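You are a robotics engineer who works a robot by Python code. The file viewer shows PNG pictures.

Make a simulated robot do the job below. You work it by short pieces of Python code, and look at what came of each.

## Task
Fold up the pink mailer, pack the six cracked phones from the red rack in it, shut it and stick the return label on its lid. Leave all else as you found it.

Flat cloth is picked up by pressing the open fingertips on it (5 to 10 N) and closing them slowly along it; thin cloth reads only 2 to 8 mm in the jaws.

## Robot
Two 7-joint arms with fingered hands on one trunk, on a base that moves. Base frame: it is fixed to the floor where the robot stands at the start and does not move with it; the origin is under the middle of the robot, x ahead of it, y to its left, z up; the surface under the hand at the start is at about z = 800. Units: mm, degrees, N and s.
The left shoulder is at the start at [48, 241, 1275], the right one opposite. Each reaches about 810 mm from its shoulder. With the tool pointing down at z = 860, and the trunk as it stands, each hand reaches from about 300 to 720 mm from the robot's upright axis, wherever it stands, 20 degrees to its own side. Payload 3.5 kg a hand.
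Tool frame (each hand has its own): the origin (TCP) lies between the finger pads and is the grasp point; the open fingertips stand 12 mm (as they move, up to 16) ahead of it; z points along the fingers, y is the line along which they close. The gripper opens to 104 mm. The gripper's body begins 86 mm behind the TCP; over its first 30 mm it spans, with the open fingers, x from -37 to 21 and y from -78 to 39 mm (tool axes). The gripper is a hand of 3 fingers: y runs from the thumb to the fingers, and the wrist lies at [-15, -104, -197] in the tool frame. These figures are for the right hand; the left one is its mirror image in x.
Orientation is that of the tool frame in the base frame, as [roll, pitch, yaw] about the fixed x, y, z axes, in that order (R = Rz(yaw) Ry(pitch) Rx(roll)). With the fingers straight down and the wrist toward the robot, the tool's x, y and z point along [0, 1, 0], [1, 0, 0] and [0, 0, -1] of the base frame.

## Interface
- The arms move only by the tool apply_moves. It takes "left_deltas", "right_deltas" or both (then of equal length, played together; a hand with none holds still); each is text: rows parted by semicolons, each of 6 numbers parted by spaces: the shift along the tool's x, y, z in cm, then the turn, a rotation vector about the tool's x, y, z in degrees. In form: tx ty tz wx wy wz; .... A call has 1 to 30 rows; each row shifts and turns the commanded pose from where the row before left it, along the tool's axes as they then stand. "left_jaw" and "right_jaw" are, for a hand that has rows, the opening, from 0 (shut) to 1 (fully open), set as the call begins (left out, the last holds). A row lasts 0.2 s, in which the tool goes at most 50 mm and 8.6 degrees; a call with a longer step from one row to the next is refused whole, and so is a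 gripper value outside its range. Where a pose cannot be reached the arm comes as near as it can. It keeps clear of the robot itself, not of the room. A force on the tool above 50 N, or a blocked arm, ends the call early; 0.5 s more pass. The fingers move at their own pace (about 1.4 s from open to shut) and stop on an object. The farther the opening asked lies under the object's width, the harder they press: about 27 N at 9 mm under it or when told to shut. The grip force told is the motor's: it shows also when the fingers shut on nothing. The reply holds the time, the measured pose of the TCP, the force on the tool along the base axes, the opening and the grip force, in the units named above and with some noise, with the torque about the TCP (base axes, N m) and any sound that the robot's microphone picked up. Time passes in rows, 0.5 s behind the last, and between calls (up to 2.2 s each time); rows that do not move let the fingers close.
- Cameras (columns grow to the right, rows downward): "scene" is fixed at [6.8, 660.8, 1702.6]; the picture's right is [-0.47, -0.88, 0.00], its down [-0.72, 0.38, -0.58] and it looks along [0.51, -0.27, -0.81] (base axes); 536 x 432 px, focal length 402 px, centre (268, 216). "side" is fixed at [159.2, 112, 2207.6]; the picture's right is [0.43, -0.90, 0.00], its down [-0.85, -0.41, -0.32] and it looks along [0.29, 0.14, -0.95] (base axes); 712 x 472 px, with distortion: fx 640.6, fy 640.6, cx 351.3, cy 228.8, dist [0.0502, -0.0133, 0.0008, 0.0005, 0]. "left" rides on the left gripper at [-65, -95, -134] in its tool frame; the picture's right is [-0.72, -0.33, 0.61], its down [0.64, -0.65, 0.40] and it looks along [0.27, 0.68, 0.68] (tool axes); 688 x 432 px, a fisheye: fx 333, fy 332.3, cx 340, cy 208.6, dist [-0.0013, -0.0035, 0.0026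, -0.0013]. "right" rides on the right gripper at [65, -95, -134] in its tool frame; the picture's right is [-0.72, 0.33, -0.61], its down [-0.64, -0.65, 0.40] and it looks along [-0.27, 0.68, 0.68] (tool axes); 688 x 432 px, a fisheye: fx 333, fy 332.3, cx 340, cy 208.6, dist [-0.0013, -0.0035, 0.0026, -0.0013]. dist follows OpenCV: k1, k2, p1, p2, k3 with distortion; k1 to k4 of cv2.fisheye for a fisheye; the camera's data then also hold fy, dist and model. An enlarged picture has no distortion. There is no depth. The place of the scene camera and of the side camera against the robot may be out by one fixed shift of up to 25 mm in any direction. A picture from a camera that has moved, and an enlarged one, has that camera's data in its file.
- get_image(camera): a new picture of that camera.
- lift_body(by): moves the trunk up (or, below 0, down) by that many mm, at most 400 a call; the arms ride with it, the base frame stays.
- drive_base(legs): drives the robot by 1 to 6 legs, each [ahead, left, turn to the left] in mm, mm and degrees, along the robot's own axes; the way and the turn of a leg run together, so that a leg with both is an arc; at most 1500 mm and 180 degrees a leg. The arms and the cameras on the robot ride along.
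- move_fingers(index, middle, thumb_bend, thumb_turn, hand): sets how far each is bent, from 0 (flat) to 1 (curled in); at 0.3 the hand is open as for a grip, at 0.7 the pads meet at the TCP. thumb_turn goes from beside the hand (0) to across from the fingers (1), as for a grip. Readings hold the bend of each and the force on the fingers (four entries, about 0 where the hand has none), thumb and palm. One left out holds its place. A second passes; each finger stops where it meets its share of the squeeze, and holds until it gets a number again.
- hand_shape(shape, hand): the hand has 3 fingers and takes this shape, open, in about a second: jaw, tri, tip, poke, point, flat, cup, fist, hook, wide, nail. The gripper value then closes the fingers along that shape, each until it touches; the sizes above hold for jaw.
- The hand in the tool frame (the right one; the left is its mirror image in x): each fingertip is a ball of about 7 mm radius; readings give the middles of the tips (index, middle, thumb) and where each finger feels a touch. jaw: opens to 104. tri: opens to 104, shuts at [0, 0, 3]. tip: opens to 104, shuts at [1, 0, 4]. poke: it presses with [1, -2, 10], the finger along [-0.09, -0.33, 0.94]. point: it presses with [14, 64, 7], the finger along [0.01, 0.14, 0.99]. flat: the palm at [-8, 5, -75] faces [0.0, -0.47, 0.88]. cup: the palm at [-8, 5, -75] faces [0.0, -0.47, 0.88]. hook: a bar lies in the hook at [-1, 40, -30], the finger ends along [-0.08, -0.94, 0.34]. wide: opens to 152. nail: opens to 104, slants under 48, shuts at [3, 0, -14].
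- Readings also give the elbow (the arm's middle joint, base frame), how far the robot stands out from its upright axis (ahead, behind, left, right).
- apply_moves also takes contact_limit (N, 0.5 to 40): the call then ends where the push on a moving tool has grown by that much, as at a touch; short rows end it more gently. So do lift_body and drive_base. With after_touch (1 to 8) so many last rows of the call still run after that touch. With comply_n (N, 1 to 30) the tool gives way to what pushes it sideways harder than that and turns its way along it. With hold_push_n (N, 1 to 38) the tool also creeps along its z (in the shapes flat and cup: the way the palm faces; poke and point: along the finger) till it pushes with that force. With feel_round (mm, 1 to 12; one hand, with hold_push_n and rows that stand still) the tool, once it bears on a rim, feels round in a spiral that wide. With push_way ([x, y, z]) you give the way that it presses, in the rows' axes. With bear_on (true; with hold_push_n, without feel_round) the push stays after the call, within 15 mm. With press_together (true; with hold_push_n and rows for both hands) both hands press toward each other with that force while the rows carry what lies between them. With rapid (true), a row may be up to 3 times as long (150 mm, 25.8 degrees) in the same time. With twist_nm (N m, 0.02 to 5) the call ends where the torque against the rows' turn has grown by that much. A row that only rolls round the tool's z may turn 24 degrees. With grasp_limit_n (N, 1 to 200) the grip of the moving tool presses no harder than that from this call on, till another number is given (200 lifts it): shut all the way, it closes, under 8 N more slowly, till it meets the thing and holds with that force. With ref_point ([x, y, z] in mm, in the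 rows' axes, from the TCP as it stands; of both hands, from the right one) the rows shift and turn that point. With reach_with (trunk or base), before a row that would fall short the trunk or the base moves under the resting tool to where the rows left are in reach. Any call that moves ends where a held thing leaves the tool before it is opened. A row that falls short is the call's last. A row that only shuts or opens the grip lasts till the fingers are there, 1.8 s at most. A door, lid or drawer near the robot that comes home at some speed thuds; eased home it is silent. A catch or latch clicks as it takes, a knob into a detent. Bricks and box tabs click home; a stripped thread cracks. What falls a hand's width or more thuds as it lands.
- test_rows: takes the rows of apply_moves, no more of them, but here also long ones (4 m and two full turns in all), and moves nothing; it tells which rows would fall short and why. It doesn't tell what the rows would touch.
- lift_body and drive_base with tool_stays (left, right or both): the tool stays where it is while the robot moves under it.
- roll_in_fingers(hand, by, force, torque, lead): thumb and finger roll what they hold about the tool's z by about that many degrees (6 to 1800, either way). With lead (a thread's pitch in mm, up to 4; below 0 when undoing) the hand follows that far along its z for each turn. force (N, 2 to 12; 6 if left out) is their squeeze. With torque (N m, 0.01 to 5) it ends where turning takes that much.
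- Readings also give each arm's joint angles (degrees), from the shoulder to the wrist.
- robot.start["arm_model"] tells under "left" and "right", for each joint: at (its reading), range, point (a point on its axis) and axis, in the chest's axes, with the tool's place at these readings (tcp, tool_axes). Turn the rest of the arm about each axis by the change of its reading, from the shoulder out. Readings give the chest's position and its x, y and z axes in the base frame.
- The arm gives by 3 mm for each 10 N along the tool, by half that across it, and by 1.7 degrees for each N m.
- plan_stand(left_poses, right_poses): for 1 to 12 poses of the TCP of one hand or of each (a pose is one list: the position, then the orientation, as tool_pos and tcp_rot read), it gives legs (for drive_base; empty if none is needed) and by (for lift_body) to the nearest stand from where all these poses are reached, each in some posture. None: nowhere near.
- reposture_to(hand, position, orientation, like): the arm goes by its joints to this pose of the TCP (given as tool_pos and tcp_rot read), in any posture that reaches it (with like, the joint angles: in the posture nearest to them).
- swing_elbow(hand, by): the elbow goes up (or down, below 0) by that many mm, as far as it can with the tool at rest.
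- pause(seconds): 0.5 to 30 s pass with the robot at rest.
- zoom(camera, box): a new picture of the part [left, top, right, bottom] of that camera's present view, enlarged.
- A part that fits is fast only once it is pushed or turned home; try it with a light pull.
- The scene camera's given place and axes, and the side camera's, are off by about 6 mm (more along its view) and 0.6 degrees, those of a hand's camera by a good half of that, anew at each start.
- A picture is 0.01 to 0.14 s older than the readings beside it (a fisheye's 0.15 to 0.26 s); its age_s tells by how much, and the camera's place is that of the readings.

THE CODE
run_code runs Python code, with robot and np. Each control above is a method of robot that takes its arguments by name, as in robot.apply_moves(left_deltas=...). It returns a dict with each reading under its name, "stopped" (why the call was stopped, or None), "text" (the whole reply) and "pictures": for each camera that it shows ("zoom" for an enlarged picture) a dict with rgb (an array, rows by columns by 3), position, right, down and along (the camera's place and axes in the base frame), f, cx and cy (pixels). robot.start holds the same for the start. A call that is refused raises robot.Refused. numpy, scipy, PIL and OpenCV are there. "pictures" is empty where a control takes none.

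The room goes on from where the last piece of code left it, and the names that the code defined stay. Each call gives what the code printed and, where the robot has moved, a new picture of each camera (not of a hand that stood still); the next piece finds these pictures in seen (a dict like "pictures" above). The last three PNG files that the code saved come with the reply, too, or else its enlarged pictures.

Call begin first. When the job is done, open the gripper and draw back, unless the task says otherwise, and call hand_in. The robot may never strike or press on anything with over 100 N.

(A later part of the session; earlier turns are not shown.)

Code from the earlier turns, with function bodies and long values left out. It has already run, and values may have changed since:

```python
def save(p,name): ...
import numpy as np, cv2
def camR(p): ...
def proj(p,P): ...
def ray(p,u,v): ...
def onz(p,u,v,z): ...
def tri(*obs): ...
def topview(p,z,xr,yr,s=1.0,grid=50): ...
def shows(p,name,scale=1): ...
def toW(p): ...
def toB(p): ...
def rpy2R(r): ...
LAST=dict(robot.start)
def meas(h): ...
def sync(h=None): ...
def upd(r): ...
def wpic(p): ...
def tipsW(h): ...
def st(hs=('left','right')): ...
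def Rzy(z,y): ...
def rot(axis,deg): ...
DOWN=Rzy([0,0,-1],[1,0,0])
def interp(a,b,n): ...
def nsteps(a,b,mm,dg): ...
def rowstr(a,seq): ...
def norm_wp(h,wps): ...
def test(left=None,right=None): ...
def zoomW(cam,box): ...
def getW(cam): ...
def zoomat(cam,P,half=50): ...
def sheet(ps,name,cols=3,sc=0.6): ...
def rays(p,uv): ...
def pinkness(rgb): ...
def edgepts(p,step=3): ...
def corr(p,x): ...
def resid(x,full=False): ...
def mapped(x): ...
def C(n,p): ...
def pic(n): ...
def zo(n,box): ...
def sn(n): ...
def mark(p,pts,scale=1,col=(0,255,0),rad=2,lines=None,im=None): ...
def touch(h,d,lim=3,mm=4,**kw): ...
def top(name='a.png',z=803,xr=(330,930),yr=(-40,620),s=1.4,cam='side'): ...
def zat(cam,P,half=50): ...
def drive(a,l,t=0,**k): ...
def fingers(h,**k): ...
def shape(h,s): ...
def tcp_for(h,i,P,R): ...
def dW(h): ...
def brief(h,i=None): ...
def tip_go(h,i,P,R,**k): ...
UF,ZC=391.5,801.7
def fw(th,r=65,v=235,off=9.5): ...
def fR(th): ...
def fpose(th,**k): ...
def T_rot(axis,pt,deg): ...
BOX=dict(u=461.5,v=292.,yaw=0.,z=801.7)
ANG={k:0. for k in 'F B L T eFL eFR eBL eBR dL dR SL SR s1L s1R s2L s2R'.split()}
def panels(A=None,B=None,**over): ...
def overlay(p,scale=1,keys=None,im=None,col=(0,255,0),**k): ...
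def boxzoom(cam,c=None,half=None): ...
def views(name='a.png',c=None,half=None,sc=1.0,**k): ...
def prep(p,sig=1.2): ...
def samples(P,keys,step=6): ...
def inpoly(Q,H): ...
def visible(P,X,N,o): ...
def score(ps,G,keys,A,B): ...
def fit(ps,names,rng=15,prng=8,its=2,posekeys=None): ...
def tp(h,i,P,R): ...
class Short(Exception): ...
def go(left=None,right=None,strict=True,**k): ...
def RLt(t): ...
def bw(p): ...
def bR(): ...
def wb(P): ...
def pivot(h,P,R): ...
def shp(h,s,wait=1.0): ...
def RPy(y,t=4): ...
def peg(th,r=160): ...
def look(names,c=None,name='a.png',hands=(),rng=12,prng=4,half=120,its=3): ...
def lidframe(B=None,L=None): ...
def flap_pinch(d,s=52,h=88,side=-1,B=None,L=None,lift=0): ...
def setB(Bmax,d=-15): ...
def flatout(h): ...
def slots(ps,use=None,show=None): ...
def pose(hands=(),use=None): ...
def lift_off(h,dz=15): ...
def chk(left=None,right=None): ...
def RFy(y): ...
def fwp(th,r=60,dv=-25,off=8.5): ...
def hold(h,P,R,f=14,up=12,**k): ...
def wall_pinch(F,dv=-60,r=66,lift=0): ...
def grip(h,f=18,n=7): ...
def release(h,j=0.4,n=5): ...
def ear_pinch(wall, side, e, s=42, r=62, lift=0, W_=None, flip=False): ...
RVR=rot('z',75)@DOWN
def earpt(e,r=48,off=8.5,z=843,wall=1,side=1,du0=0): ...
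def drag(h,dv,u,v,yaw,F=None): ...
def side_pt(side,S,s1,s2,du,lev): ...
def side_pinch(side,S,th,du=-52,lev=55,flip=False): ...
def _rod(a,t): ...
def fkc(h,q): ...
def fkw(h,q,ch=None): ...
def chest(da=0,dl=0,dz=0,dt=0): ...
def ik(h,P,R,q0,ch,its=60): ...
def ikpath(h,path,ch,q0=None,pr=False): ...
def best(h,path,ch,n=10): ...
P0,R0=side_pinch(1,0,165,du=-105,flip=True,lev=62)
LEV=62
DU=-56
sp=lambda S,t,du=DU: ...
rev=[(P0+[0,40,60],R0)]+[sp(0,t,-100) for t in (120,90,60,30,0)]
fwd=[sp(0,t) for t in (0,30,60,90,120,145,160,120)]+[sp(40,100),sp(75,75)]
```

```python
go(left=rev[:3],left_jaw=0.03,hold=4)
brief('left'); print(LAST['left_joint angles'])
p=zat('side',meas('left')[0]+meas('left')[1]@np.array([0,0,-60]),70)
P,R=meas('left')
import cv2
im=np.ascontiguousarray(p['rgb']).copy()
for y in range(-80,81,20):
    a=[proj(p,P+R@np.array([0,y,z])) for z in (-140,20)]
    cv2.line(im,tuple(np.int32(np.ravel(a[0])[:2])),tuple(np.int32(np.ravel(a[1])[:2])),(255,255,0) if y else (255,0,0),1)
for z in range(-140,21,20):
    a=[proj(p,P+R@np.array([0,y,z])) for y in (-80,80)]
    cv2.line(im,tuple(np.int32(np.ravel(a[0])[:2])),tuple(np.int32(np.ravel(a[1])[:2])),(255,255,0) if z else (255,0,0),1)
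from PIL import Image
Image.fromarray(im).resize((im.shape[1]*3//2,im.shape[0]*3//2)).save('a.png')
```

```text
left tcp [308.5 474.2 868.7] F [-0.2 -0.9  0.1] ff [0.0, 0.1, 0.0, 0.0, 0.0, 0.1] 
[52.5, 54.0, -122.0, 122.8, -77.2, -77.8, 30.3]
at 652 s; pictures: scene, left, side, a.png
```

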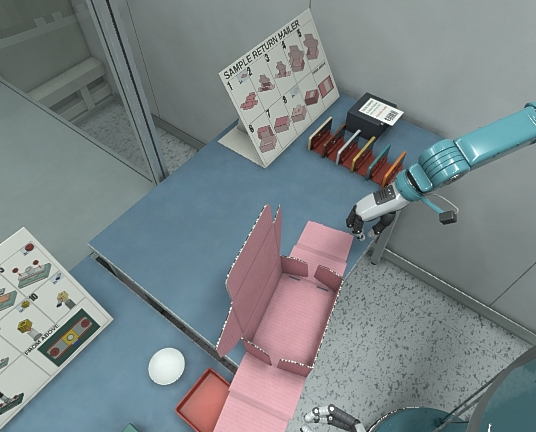

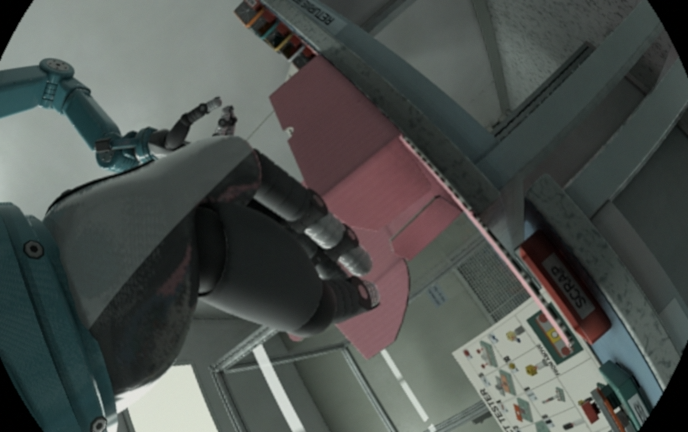

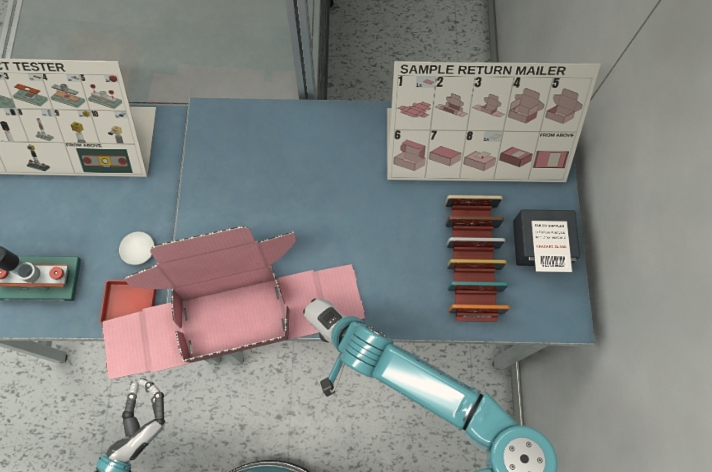

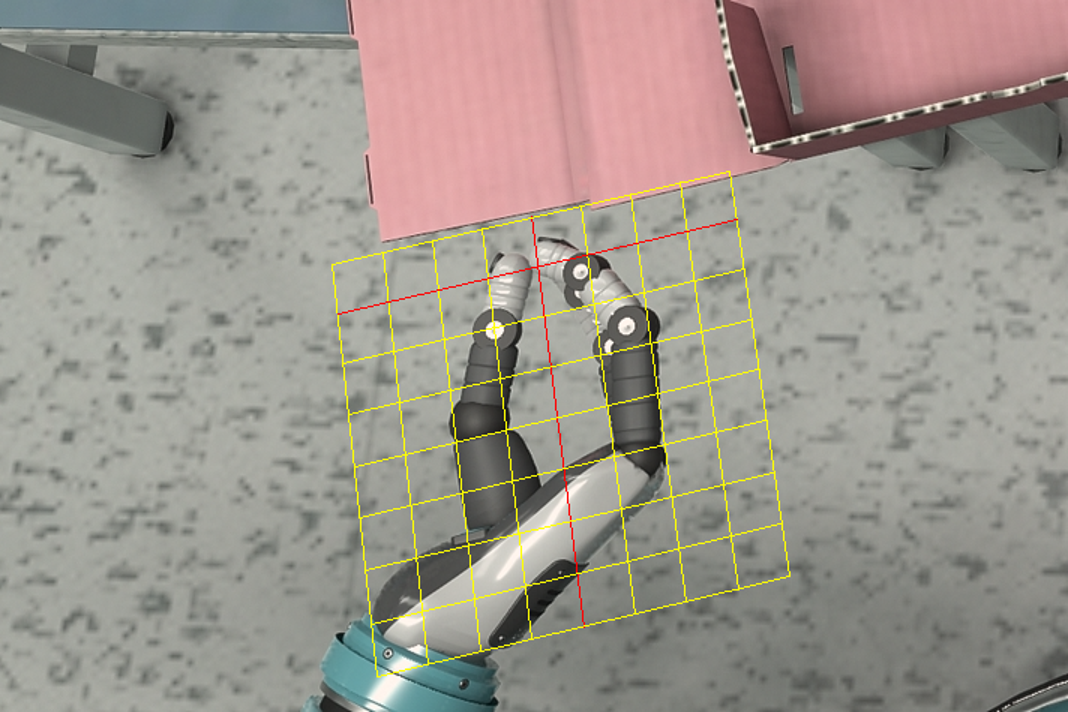

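```python
Rr=bR()@RVR
pr=[(bw([-15,-30,955]),Rr),(bw([-15,-30,830]),Rr)]
chk(right=pr)
go(right=pr[0],right_jaw=0.0,hold=1)
hold('right',bw([-15,-30,815]),Rr,16)
go(left=rev[3:],left_jaw=0.3,hold=2)
brief('left'); brief('right'); print(LAST['left_joint angles'])
look(['eFL','eBL','SL'],name='a.png',hands=('left',)); print(BOX,ANG)
```

```text
right tcp [446.2 276.2 813.7] F [-1.4 -1.  16.7] ff [0.0, 0.0, 0.1, 0.1, 0.0, 0.0] 
dev left [ 0.8  3.1 -2. ]
left tcp [294.8 539.  799.7] F [-0.4 -0.4  0.3] ff [0.0, 0.0, 0.0, 0.0, 0.0, 0.0] 
right tcp [446.2 276.3 813.7] F [-1.5 -0.9 16.2] ff [0.1, 0.1, 0.1, 0.0, 0.0, 0.0] 
[13.0, 29.2, -76.8, 67.5, -105.3, -110.4, 136.1]
{'u': 454.7, 'v': 304.9, 'yaw': 14.0, 'z': 801.7} {'F': 86.2, 'B': 85.7, 'L': -1.7, 'eFL': 84.4, 'eFR': 76.2, 'eBL': 80.0, 'eBR': 83.3, 'dR': -16.1, 'SL': -0.8}
{'u': 454.7168740965049, 'v': 304.91383000698056, 'yaw': 14.020414708394366, 'z': 801.7} {'F': 86.18, 'B': 85.71999999999998, 'L': -1.6899999999999993, 'T': 0.0, 'eFL': 84.38999999999999, 'eFR': 76.16999999999999, 'eBL': 80.04, 'eBR': 83.28999999999999, 'dL': 0.0, 'dR': -16.079999999999995, 'SL': -0.8400000000000007, 'SR': 0.0, 's1L': 0.0, 's1R': 0.0, 's2L': 0.0, 's2R': 0.0}
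at 665 s; pictures: scene, right, left, side, a.png
```

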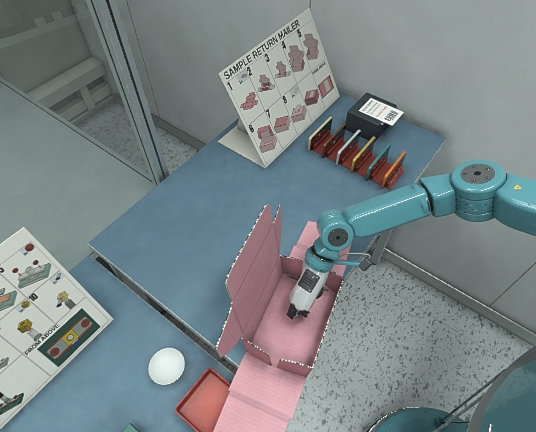

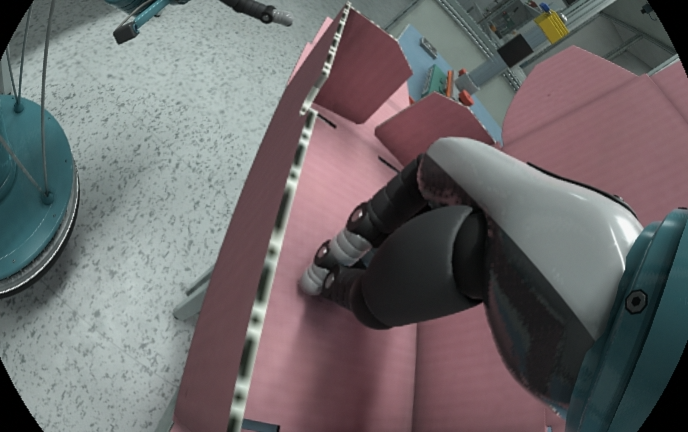

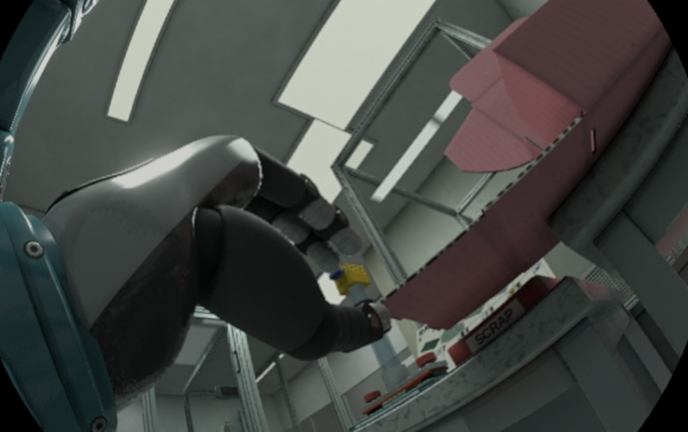

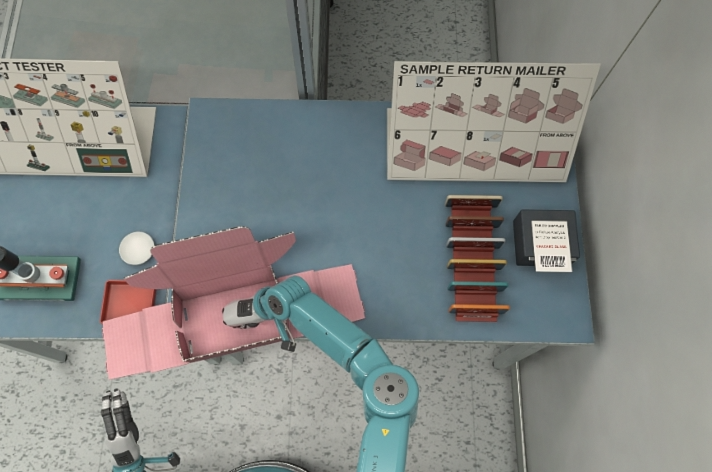

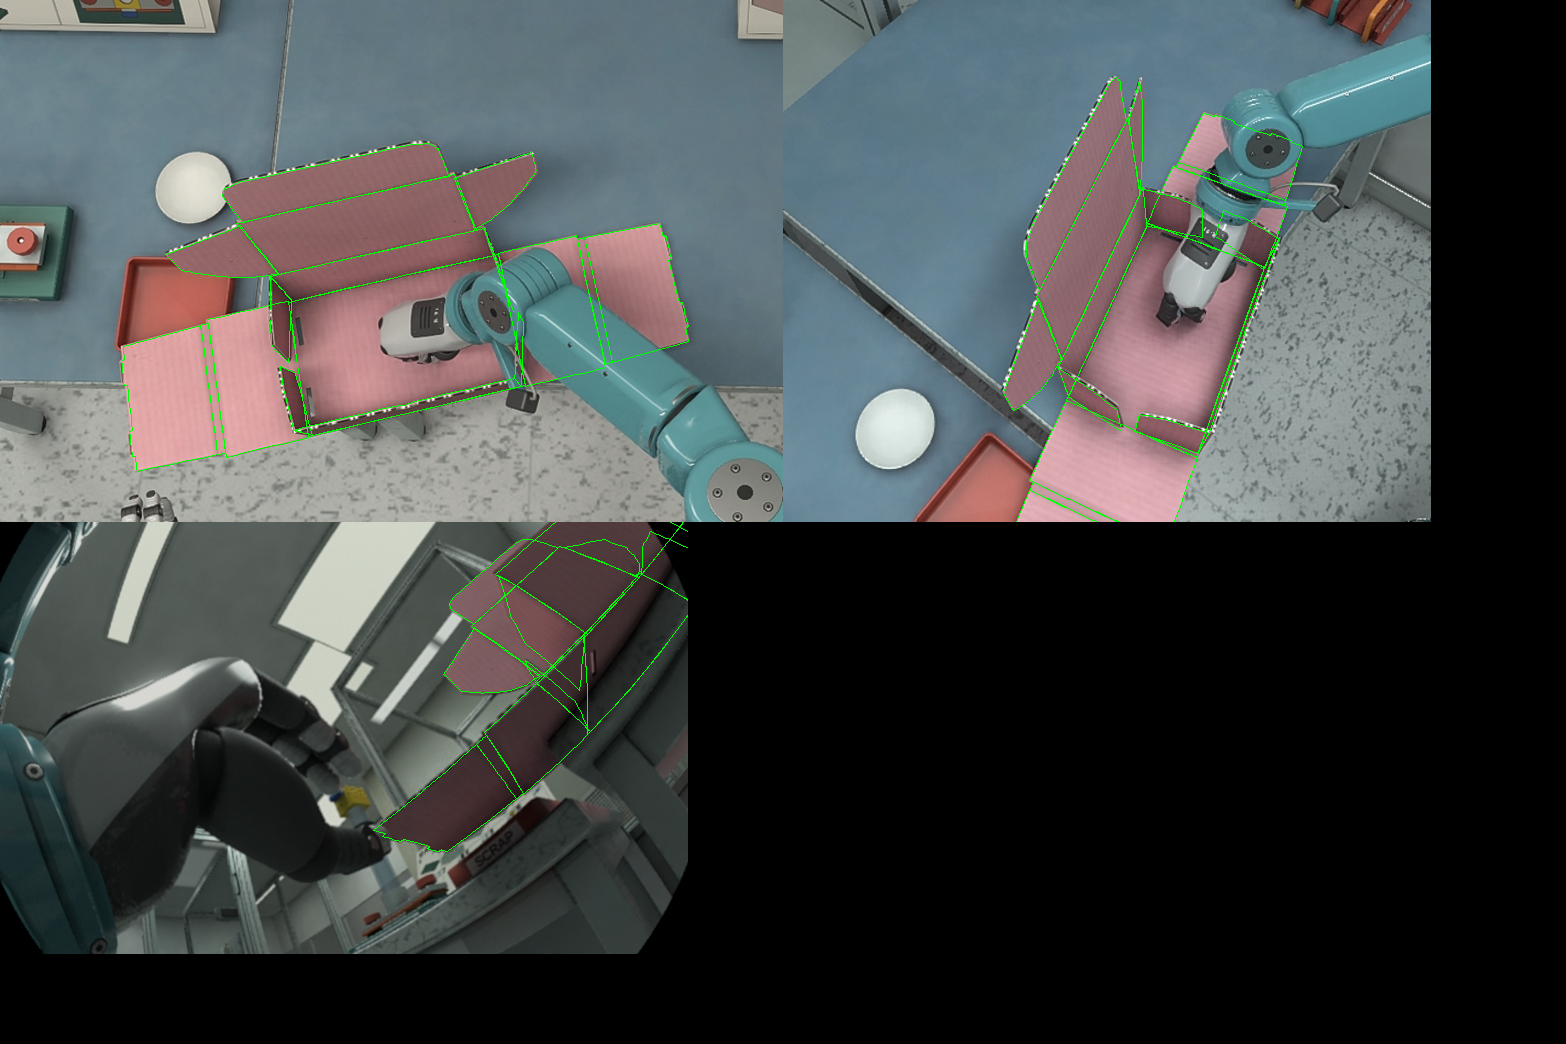

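```python
def ft(h,tag=''):
    Rb=bR().T
    print(tag,h,'p',wb(meas(h)[0]).round(1),'F',(Rb@toW(LAST[h+'_force'])).round(1),'T',(Rb@toW(LAST[h+'_torque'])).round(2),'w',LAST[h+'_gripper_width'],'ff',LAST[h+'_finger forces'],LAST['stopped'] or '')
go(left=sp(0,0,-80),mm=10,hold=2); ft('left')
go(left=sp(0,0),mm=8,hold=2); ft('left')
grip('left',25); ft('left')
for a,b in ((0,30),(30,60),(60,90)):
    go(left=[sp(0,t) for t in np.arange(a+5,b+1,5)],hold=2,auto=False); ft('left',b); ft('right')
    if LAST['stopped']: break
ANG.update(SL=0,s1L=45,s2L=45)
views('a.png')
```

```text
dev left [-0.4 -3.5  2.9]
 left p [-81.3 259.7 804.6] F [-0.8 -0.3  0.3] T [ 0. -0. -0.] w 30.1 ff [0.0, 0.0, 0.0, 0.1, 0.0, 0.1] 
 left p [-55.9 265.5 800.7] F [-0.2 -0.7 -0.2] T [-0.  0.  0.] w 30.1 ff [0.1, 0.1, 0.0, 0.1, 0.1, 0.0] 
dev left [-0.6  3.  -0.8]
grip left 0.0 [18.2, 5.8, 0.0, 0.0, 23.1, 0.0]
 left p [-55.8 266.  800.9] F [1.  1.4 1.1] T [-0.  -0.1  0. ] w 0.0 ff [18.2, 5.8, 0.0, 0.0, 23.1, 0.0] 
30 left p [-56.4 257.  833.9] F [-1.   4.2  2.2] T [-0.  -0.1 -0. ] w 0.0 ff [18.0, 6.0, 0.0, 0.0, 24.2, 0.1] 
 right p [-15.  -25.8 813.7] F [-1.3 -1.4 15.9] T [ 0. -0. -0.] w 0.2 ff [0.1, 0.0, 0.0, 0.0, 0.0, 0.1] 
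60 left p [-56.8 232.9 860.2] F [-2.   3.9  4.4] T [-0.1 -0.  -0. ] w 0.0 ff [17.9, 6.1, 0.1, 0.2, 24.7, 0.1] 
 right p [-15.  -25.8 813.7] F [-0.1 -0.6 16.4] T [-0.1 -0.1  0. ] w 0.2 ff [0.0, 0.0, 0.0, 0.0, 0.0, 0.0] 
90 left p [-56.9 199.1 869.9] F [-0.2  1.5  2.8] T [-0.1 -0.  -0. ] w 0.0 ff [17.5, 6.2, 0.0, 0.0, 24.9, 0.1] 
 right p [-15.  -25.8 813.7] F [-1.3 -1.1 15.9] T [-0. -0.  0.] w 0.2 ff [0.0, 0.0, 0.0, 0.1, 0.0, 0.0]
at 675 s; pictures: scene, left, side, a.png
```

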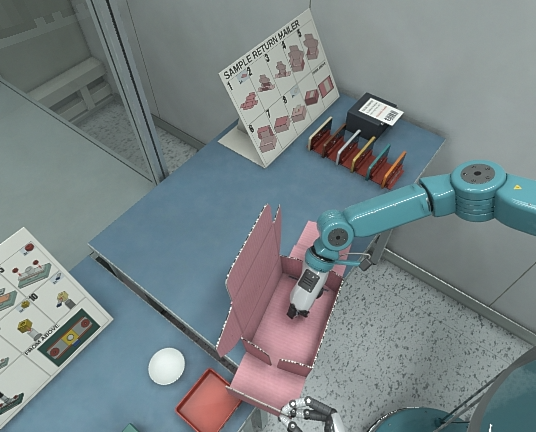

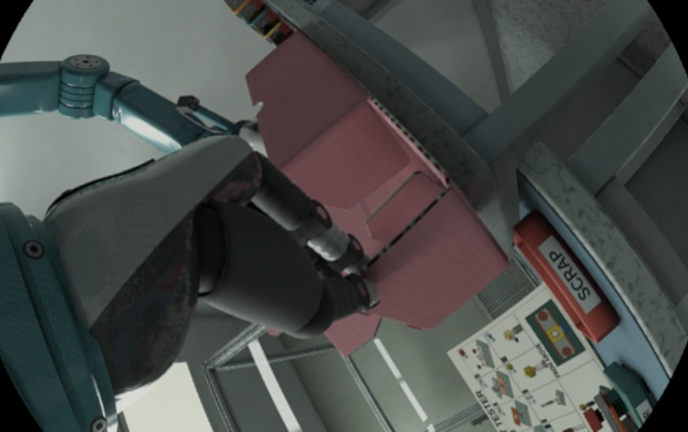

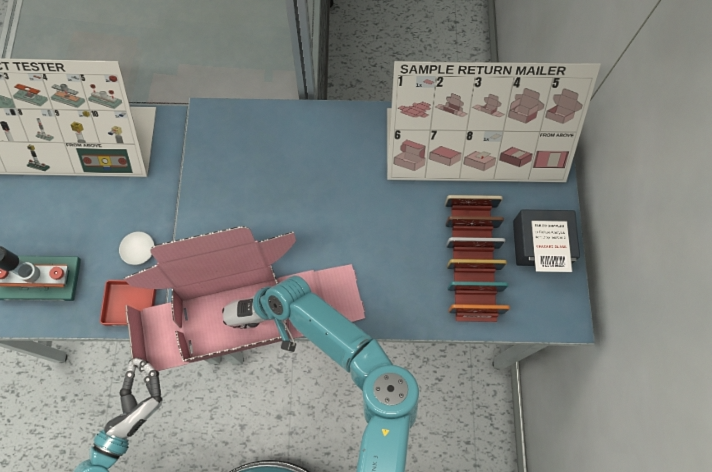

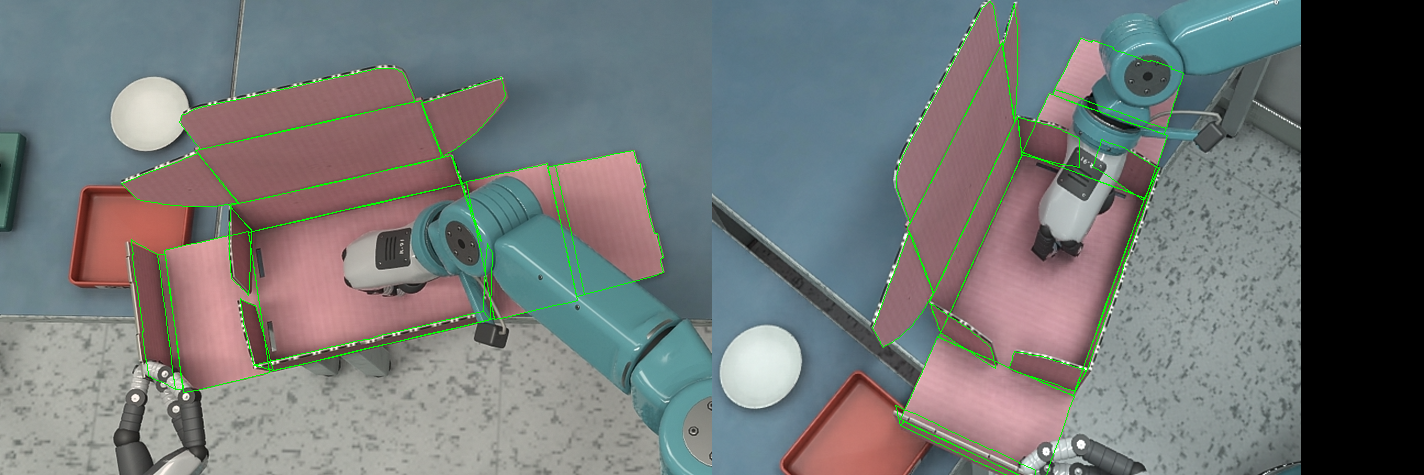

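```python
for a,b in ((90,120),(120,140),(140,150),(150,155)):
    go(left=[sp(0,t) for t in np.arange(a+5,b+1,5)],hold=2,auto=False); ft('left',b)
    if LAST['stopped'] or np.linalg.norm(LAST['left_force'])>9: break
ANG.update(SL=0,s1L=b/2,s2L=b/2)
views('a.png')
p=zat('left',bw([-60,170,815]),90); shows(np.array(overlay(p,1.0)),'b.png',1.3) if False else overlay(p,1.3).save('b.png')
```

```text
120 left p [-57.3 166.2 861.6] F [-1.9 -1.1  3.8] T [-0.1  0.  -0. ] w 0.0 ff [18.3, 6.2, 0.0, 0.0, 25.0, 0.1] 
140 left p [-57.  148.3 847.9] F [-2.3 -1.7  2.9] T [ 0.   0.  -0.1] w 0.0 ff [18.5, 5.9, 0.0, 0.1, 25.2, 0.1] 
150 left p [-57.2 141.2 837.8] F [-3.1 -2.5  2.2] T [-0.1  0.  -0. ] w 0.0 ff [19.2, 5.8, 0.0, 0.0, 25.8, 0.0] 
155 left p [-57.1 139.  833.7] F [-1.9 -3.1  2.3] T [-0.1 -0.  -0. ] w 0.0 ff [19.5, 5.5, 0.0, 0.0, 25.5, 0.1]
at 680 s; pictures: scene, left, side, a.png, b.png
```

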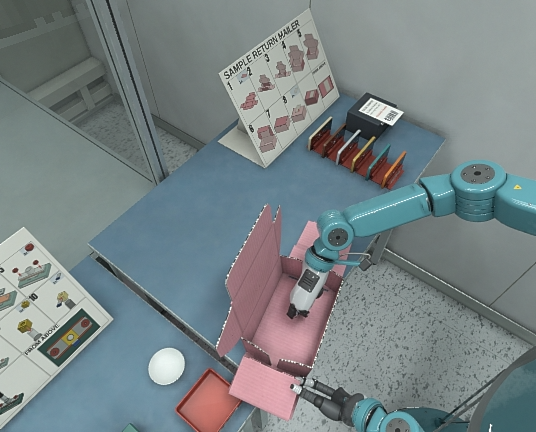

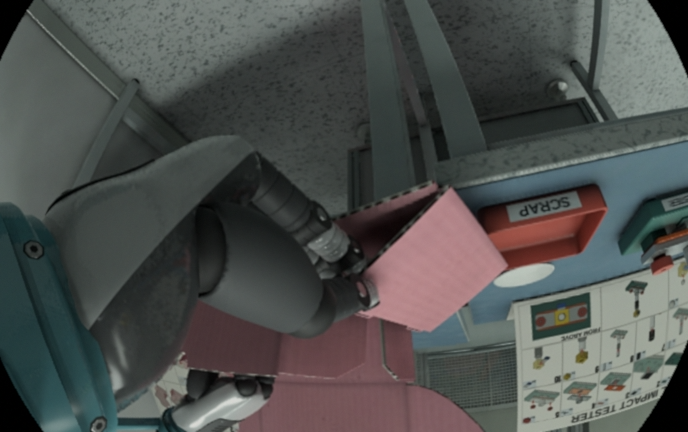

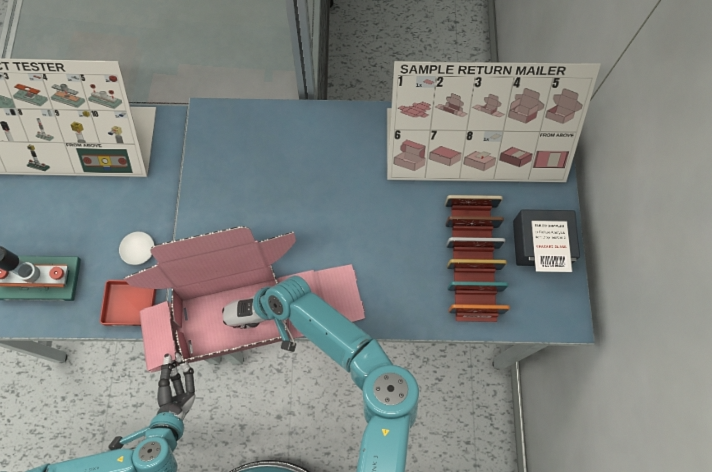

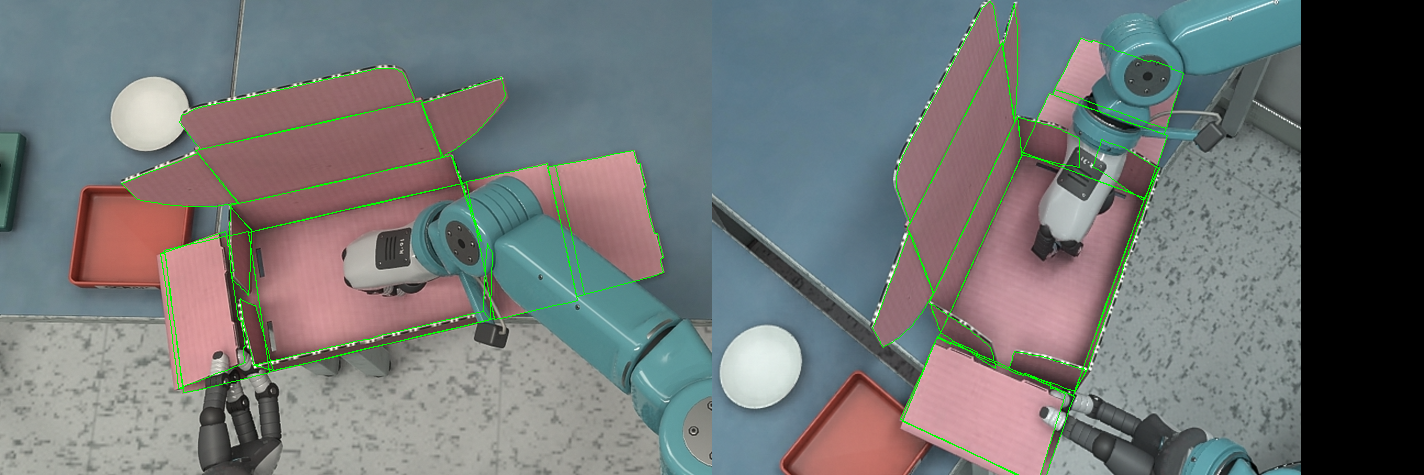

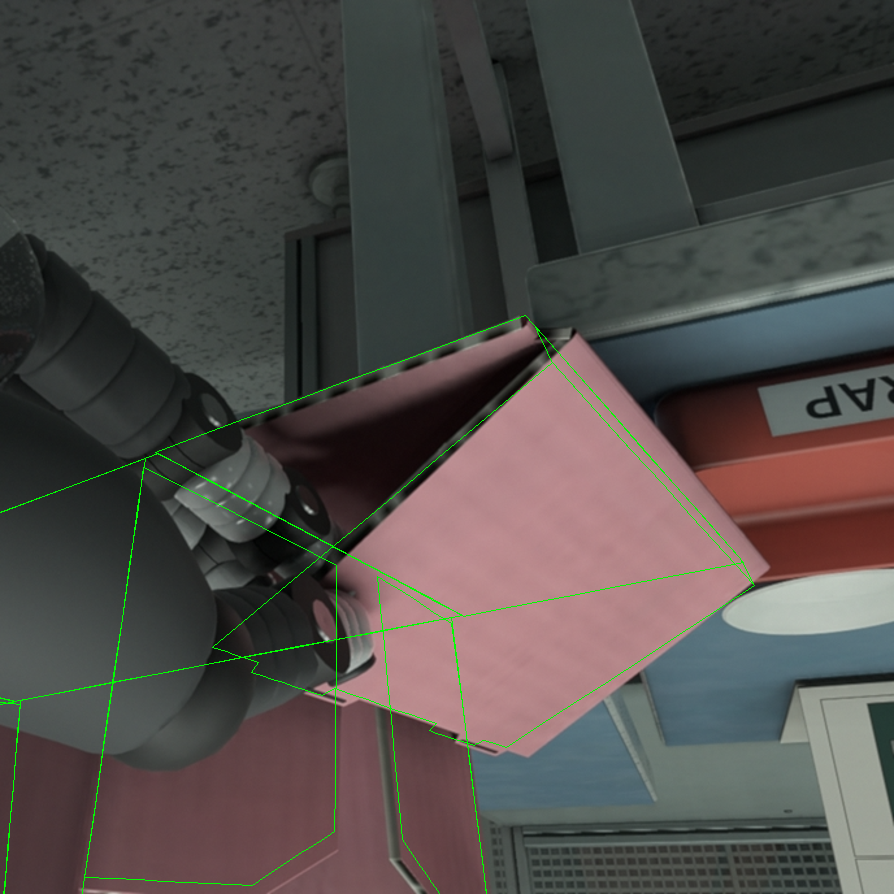

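```python
p=zat('left',bw([-67,190,808]),40)
q=zat('side',bw([0,170,815]),40)
ims=[]
for s1 in (35,50,65):
    ims.append(np.array(overlay(p,0.7,keys=['SL','s1L','s2L'],s1L=s1,s2L=155-s1)))
for s1 in (35,50,65):
    ims.append(np.array(overlay(q,0.7,keys=['SL','s1L','s2L'],s1L=s1,s2L=155-s1)))
sheet(ims,'a.png',3,1)
```

```text
at 680 s; pictures: a.png
```

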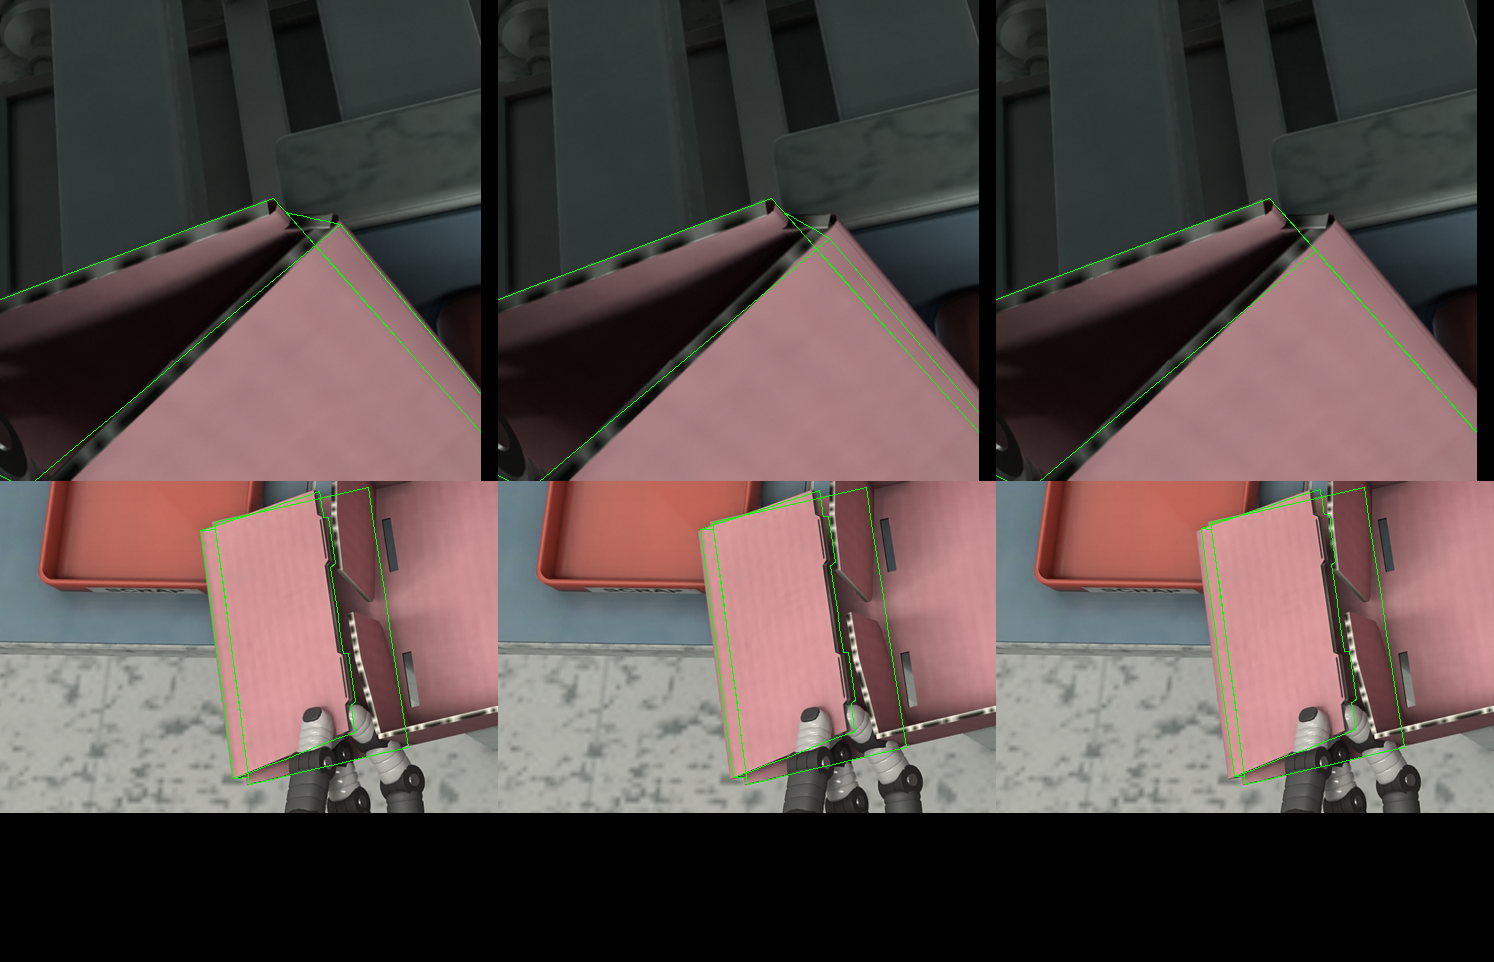

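```python
np.set_printoptions(precision=2,suppress=True)
def sp2(S,s1,s2,lev,side=1,du=DU,lag=0):
    p,n=side_pt(side,S,s1,s2,du,lev); _,n=side_pt(side,S,s1,s2-lag,du,lev)
    return bw(p), bR()@Rzy([1,0,0],n)
def mom(h,S,s1,s2,side=1,tag=''):
    Rb=bR().T; F=-(Rb@toW(LAST[h+'_mean force'])); T=-(Rb@toW(LAST[h+'_torque']))[0]*1000*side; P=wb(meas(h)[0]); y=P[1]*side; z=P[2]-ZC; Fy=F[1]*side
    a0,a1,a2=np.radians([S,S+s1,S+s1+s2]); H=[np.array([110,0.])]; H.append(H[0]+83*np.array([np.cos(a0),np.sin(a0)])); H.append(H[1]+8*np.array([np.cos(a1),np.sin(a1)]))
    M=[T+(y-q[0])*F[2]-(z-q[1])*Fy for q in H]
    print(tag,'S,s1,s2',S,round(s1),round(s2),'P',np.array([y,z]).round(1),'Ft %.1f Fn %.1f T %.0f'%(Fy*np.cos(a2)+F[2]*np.sin(a2),-Fy*np.sin(a2)+F[2]*np.cos(a2),T),'MS,M1,M2',np.round(M),'Fu %.1f'%F[0],LAST['stopped'] or '')
    return Fy*np.cos(a2)+F[2]*np.sin(a2)
lev=68
for th in (140,120,100,80,60,45):
    s1=max((th-89+5)/2,-17)
    go(left=sp2(3,s1,th-s1,lev),dg=5,hold=5,auto=False); Ft=mom('left',3,s1,th-s1,tag=th)
    if LAST['stopped'] or abs(Ft)>9: break
ANG.update(SL=3,s1L=s1,s2L=th-s1)
p=zat('left',bw([-67,195,808]),50); overlay(p,1.0,keys=['SL','s1L','s2L']).save('a.png')
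```

```text
140 S,s1,s2 3 28 112 P [146.8  47.8] Ft -0.7 Fn -0.1 T 48 MS,M1,M2 [ 7. 35. 39.] Fu 2.4 
120 S,s1,s2 3 18 102 P [163.1  63.5] Ft -0.3 Fn -0.1 T 66 MS,M1,M2 [42. 55. 56.] Fu 0.7 
100 S,s1,s2 3 8 92 P [186.2  70.8] Ft -0.1 Fn -1.1 T 50 MS,M1,M2 [-15. -23. -23.] Fu -0.6 
dev left [ 0.11  1.73 -2.88]
80 S,s1,s2 3 -2 82 P [210.8  69.1] Ft 0.8 Fn -1.6 T 66 MS,M1,M2 [ 15. -31. -35.] Fu -0.3 
60 S,s1,s2 3 -12 72 P [232.6  62.3] Ft 2.0 Fn -1.9 T 74 MS,M1,M2 [ 20. -44. -54.] Fu -0.6 
45 S,s1,s2 3 -17 62 P [244.9  50.6] Ft 3.2 Fn -2.3 T 87 MS,M1,M2 [ 10. -45. -59.] Fu -1.5
at 691 s; pictures: scene, left, side, a.png
```

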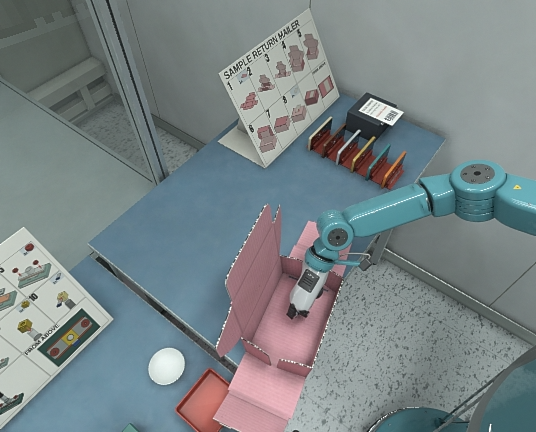

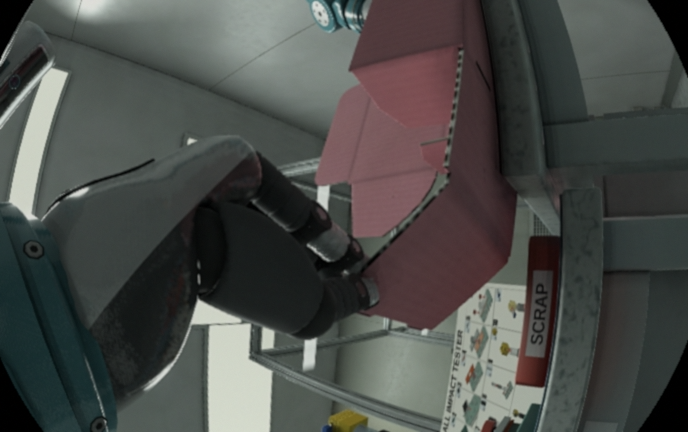

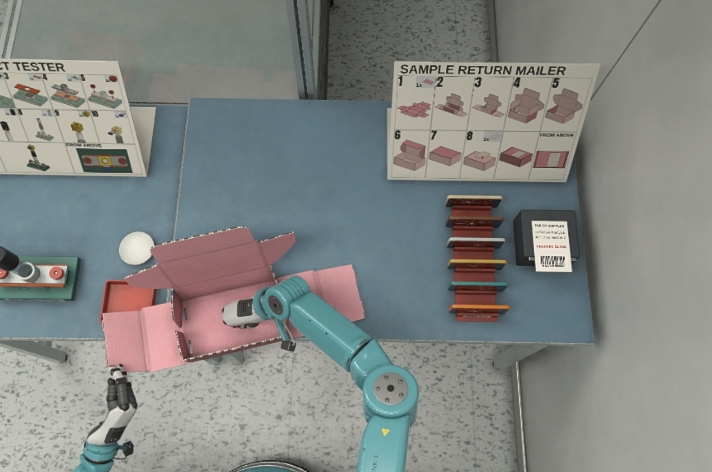

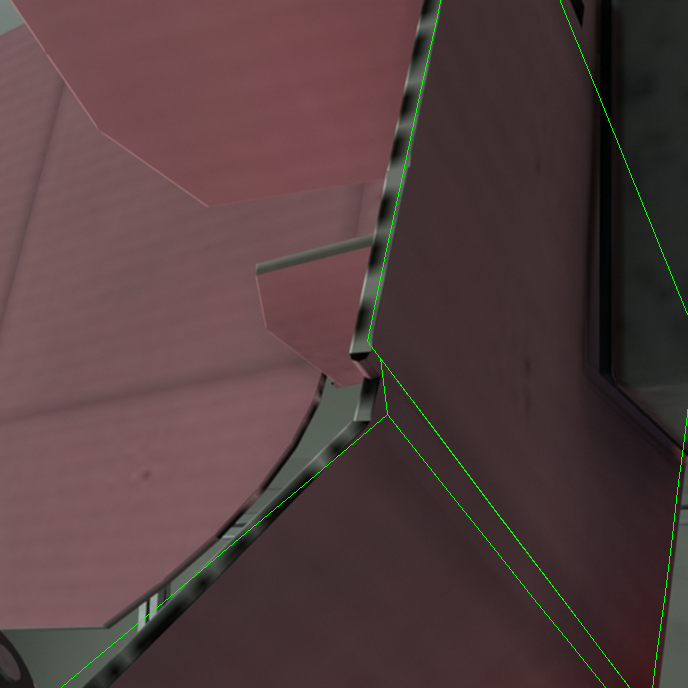

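```python
for S,s1,s2 in ((10,5,55),(15,20,60),(18,38,62),(16,55,65),(12,68,67),(8,80,68),(6,87,68)):
    go(left=sp2(S,s1,s2,lev),dg=5,hold=5,auto=False); Ft=mom('left',S,s1,s2,tag=s1+s2)
    if LAST['stopped'] or abs(Ft)>9: break
ANG.update(SL=S,s1L=s1,s2L=s2)
p=zat('left',bw([-67,185,815]),60); overlay(p,1.0,keys=['SL','s1L','s2L']).save('a.png')
views('b.png')
```

```text
dev left [-0.16  0.68 -3.08]
60 S,s1,s2 10 5 55 P [223.4  77.3] Ft 3.0 Fn -1.7 T 50 MS,M1,M2 [101. -43. -55.] Fu -0.7 
80 S,s1,s2 15 20 60 P [192.1  92.5] Ft 1.2 Fn -0.6 T 64 MS,M1,M2 [123.  34.  28.] Fu 0.7 
100 S,s1,s2 18 38 62 P [162.6  91.2] Ft 1.1 Fn -0.4 T 33 MS,M1,M2 [109.  10.   4.] Fu 0.3 
120 S,s1,s2 16 55 65 P [145.5  76.4] Ft 0.7 Fn 0.3 T 31 MS,M1,M2 [95. 60. 54.] Fu 0.1 
135 S,s1,s2 12 68 67 P [137.3  61.2] Ft 2.1 Fn 3.1 T 19 MS,M1,M2 [191. 251. 226.] Fu 1.3 
dev left [ 1.01  2.75 -1.7 ]
148 S,s1,s2 8 80 68 P [132.8  45.5] Ft 4.8 Fn 5.6 T -0 MS,M1,M2 [230. 414. 362.] Fu 2.7 
dev left [-0.76  3.42 -0.7 ]
155 S,s1,s2 6 87 68 P [131.3  38.1] Ft 6.2 Fn 6.3 T -39 MS,M1,M2 [181. 433. 368.] Fu 3.4
at 704 s; pictures: scene, left, side, a.png, b.png
```

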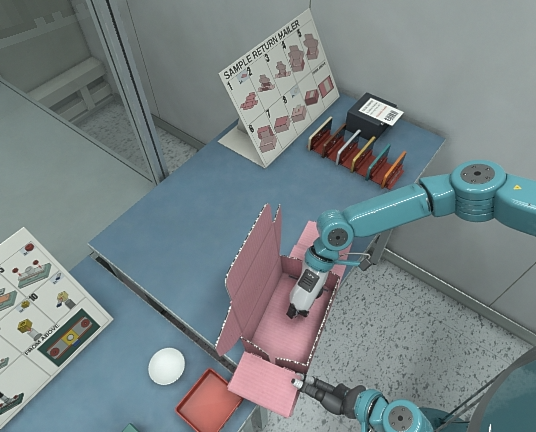

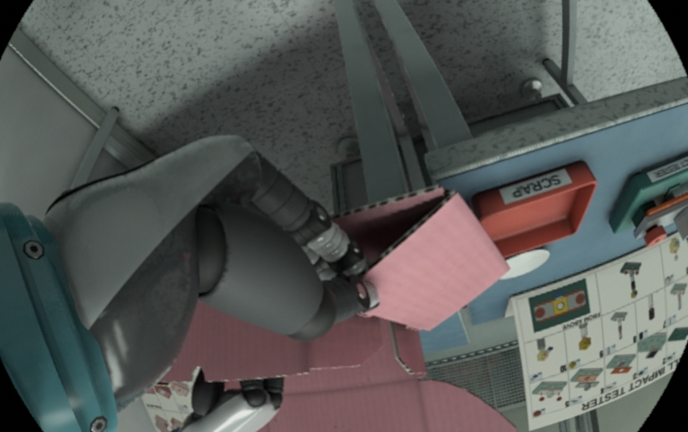

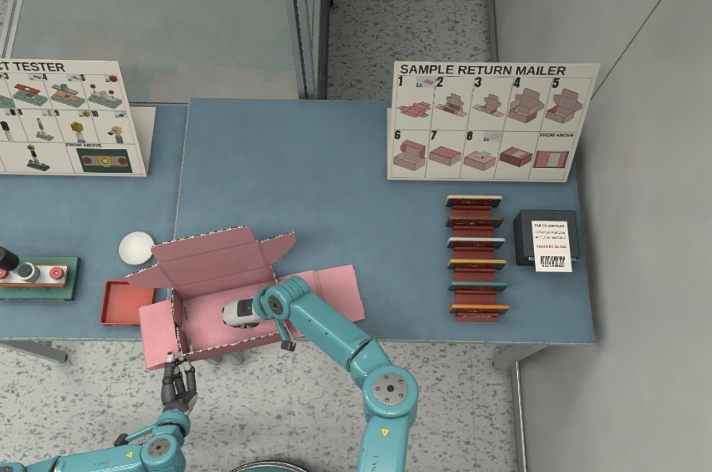

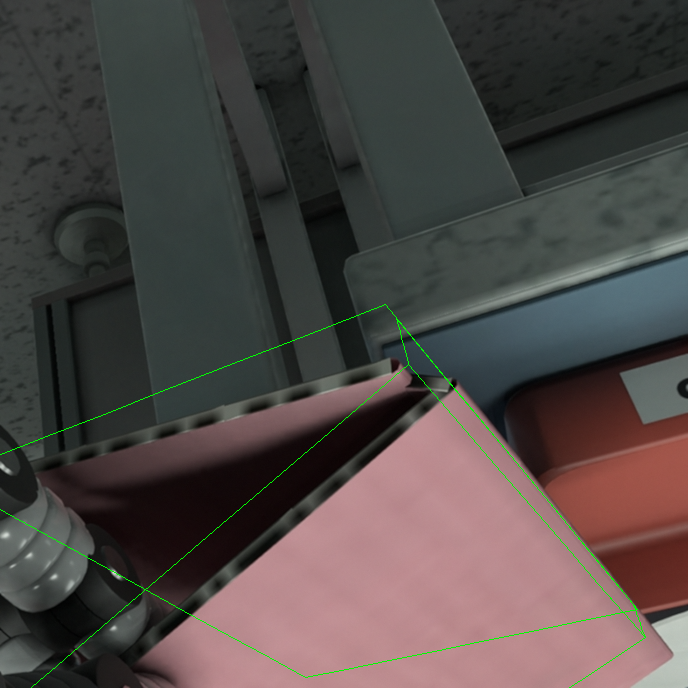

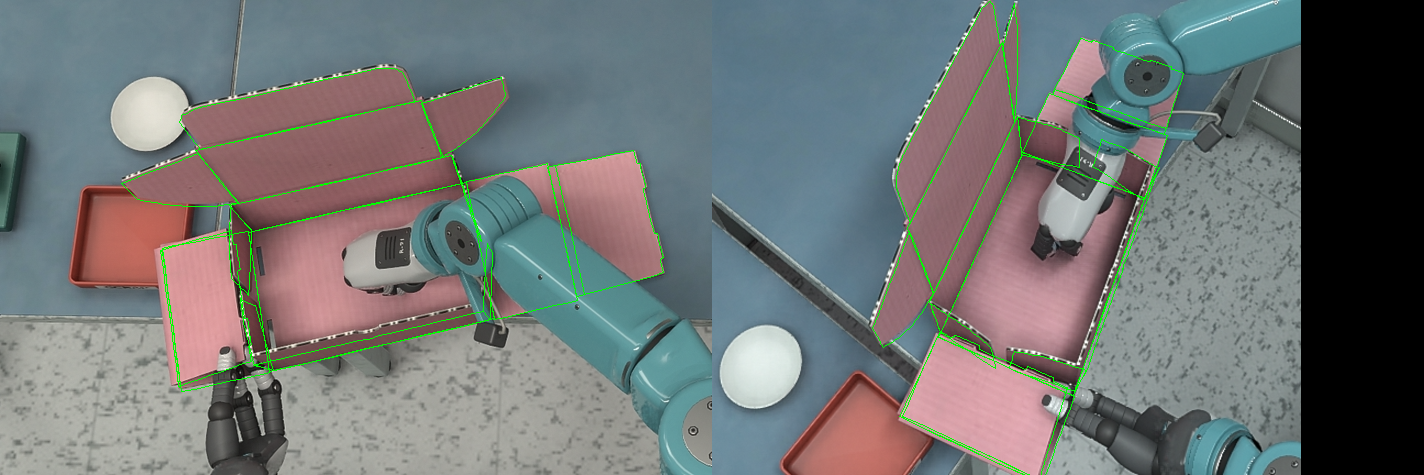

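```python
import time
lev=65
seq=((4,35,110),(5,25,100),(15,12,85),(30,3,68),(45,0,52),(58,0,43),(72,0,43),(82,0,44),(89,0,45))
chk(left=[sp2(*s,lev) for s in seq])
for S,s1,s2 in seq:
    go(left=sp2(S,s1,s2,lev),dg=5,mm=10,hold=4,auto=False); Ft=mom('left',S,s1,s2,tag=round(lev,1))
    if LAST['stopped'] or abs(Ft)>9: break
    if S>=30: lev-=np.clip(Ft*0.5,-1.5,1.5)
ANG.update(SL=S,s1L=s1,s2L=s2)
p=zat('left',bw([-67,110,885]),60); overlay(p,1.0,keys=['SL','s1L','s2L','F']).save('a.png')
views('b.png')
```

```text
65 S,s1,s2 4 35 110 P [144.3  43.3] Ft -2.8 Fn -0.8 T 111 MS,M1,M2 [-34.  44.  62.] Fu 0.2 
65 S,s1,s2 5 25 100 P [159.   59.4] Ft -1.0 Fn -0.4 T 16 MS,M1,M2 [-69. -15.  -7.] Fu -1.2 
65 S,s1,s2 15 12 85 P [174.3  83.9] Ft 0.0 Fn -1.0 T 70 MS,M1,M2 [20.  7.  7.] Fu -0.9 
65 S,s1,s2 30 3 68 P [176.  107.4] Ft 2.1 Fn -1.1 T 64 MS,M1,M2 [140.   5.  -7.] Fu -0.4 
64.0 S,s1,s2 45 0 52 P [168.3 126.5] Ft 3.2 Fn -1.6 T 73 MS,M1,M2 [124.  -7. -20.] Fu 0.2 
dev left [ 1.24  0.63 -3.38]
62.5 S,s1,s2 58 0 43 P [146.6 135.1] Ft 2.4 Fn -0.5 T -0 MS,M1,M2 [ 79. -23. -32.] Fu -0.9 
61.3 S,s1,s2 72 0 43 P [113.2 140.5] Ft 2.8 Fn -0.6 T 22 MS,M1,M2 [120.  -2. -13.] Fu 1.1 
dev left [-0.68  3.1  -0.55]
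59.9 S,s1,s2 82 0 44 P [ 90.6 138. ] Ft 1.9 Fn -0.2 T -9 MS,M1,M2 [ 99.  -4. -14.] Fu 1.5 
58.9 S,s1,s2 89 0 45 P [ 72.9 132.6] Ft 1.7 Fn 0.2 T -9 MS,M1,M2 [125.  13.   3.] Fu 2.1
at 718 s; pictures: scene, left, side, a.png, b.png
```

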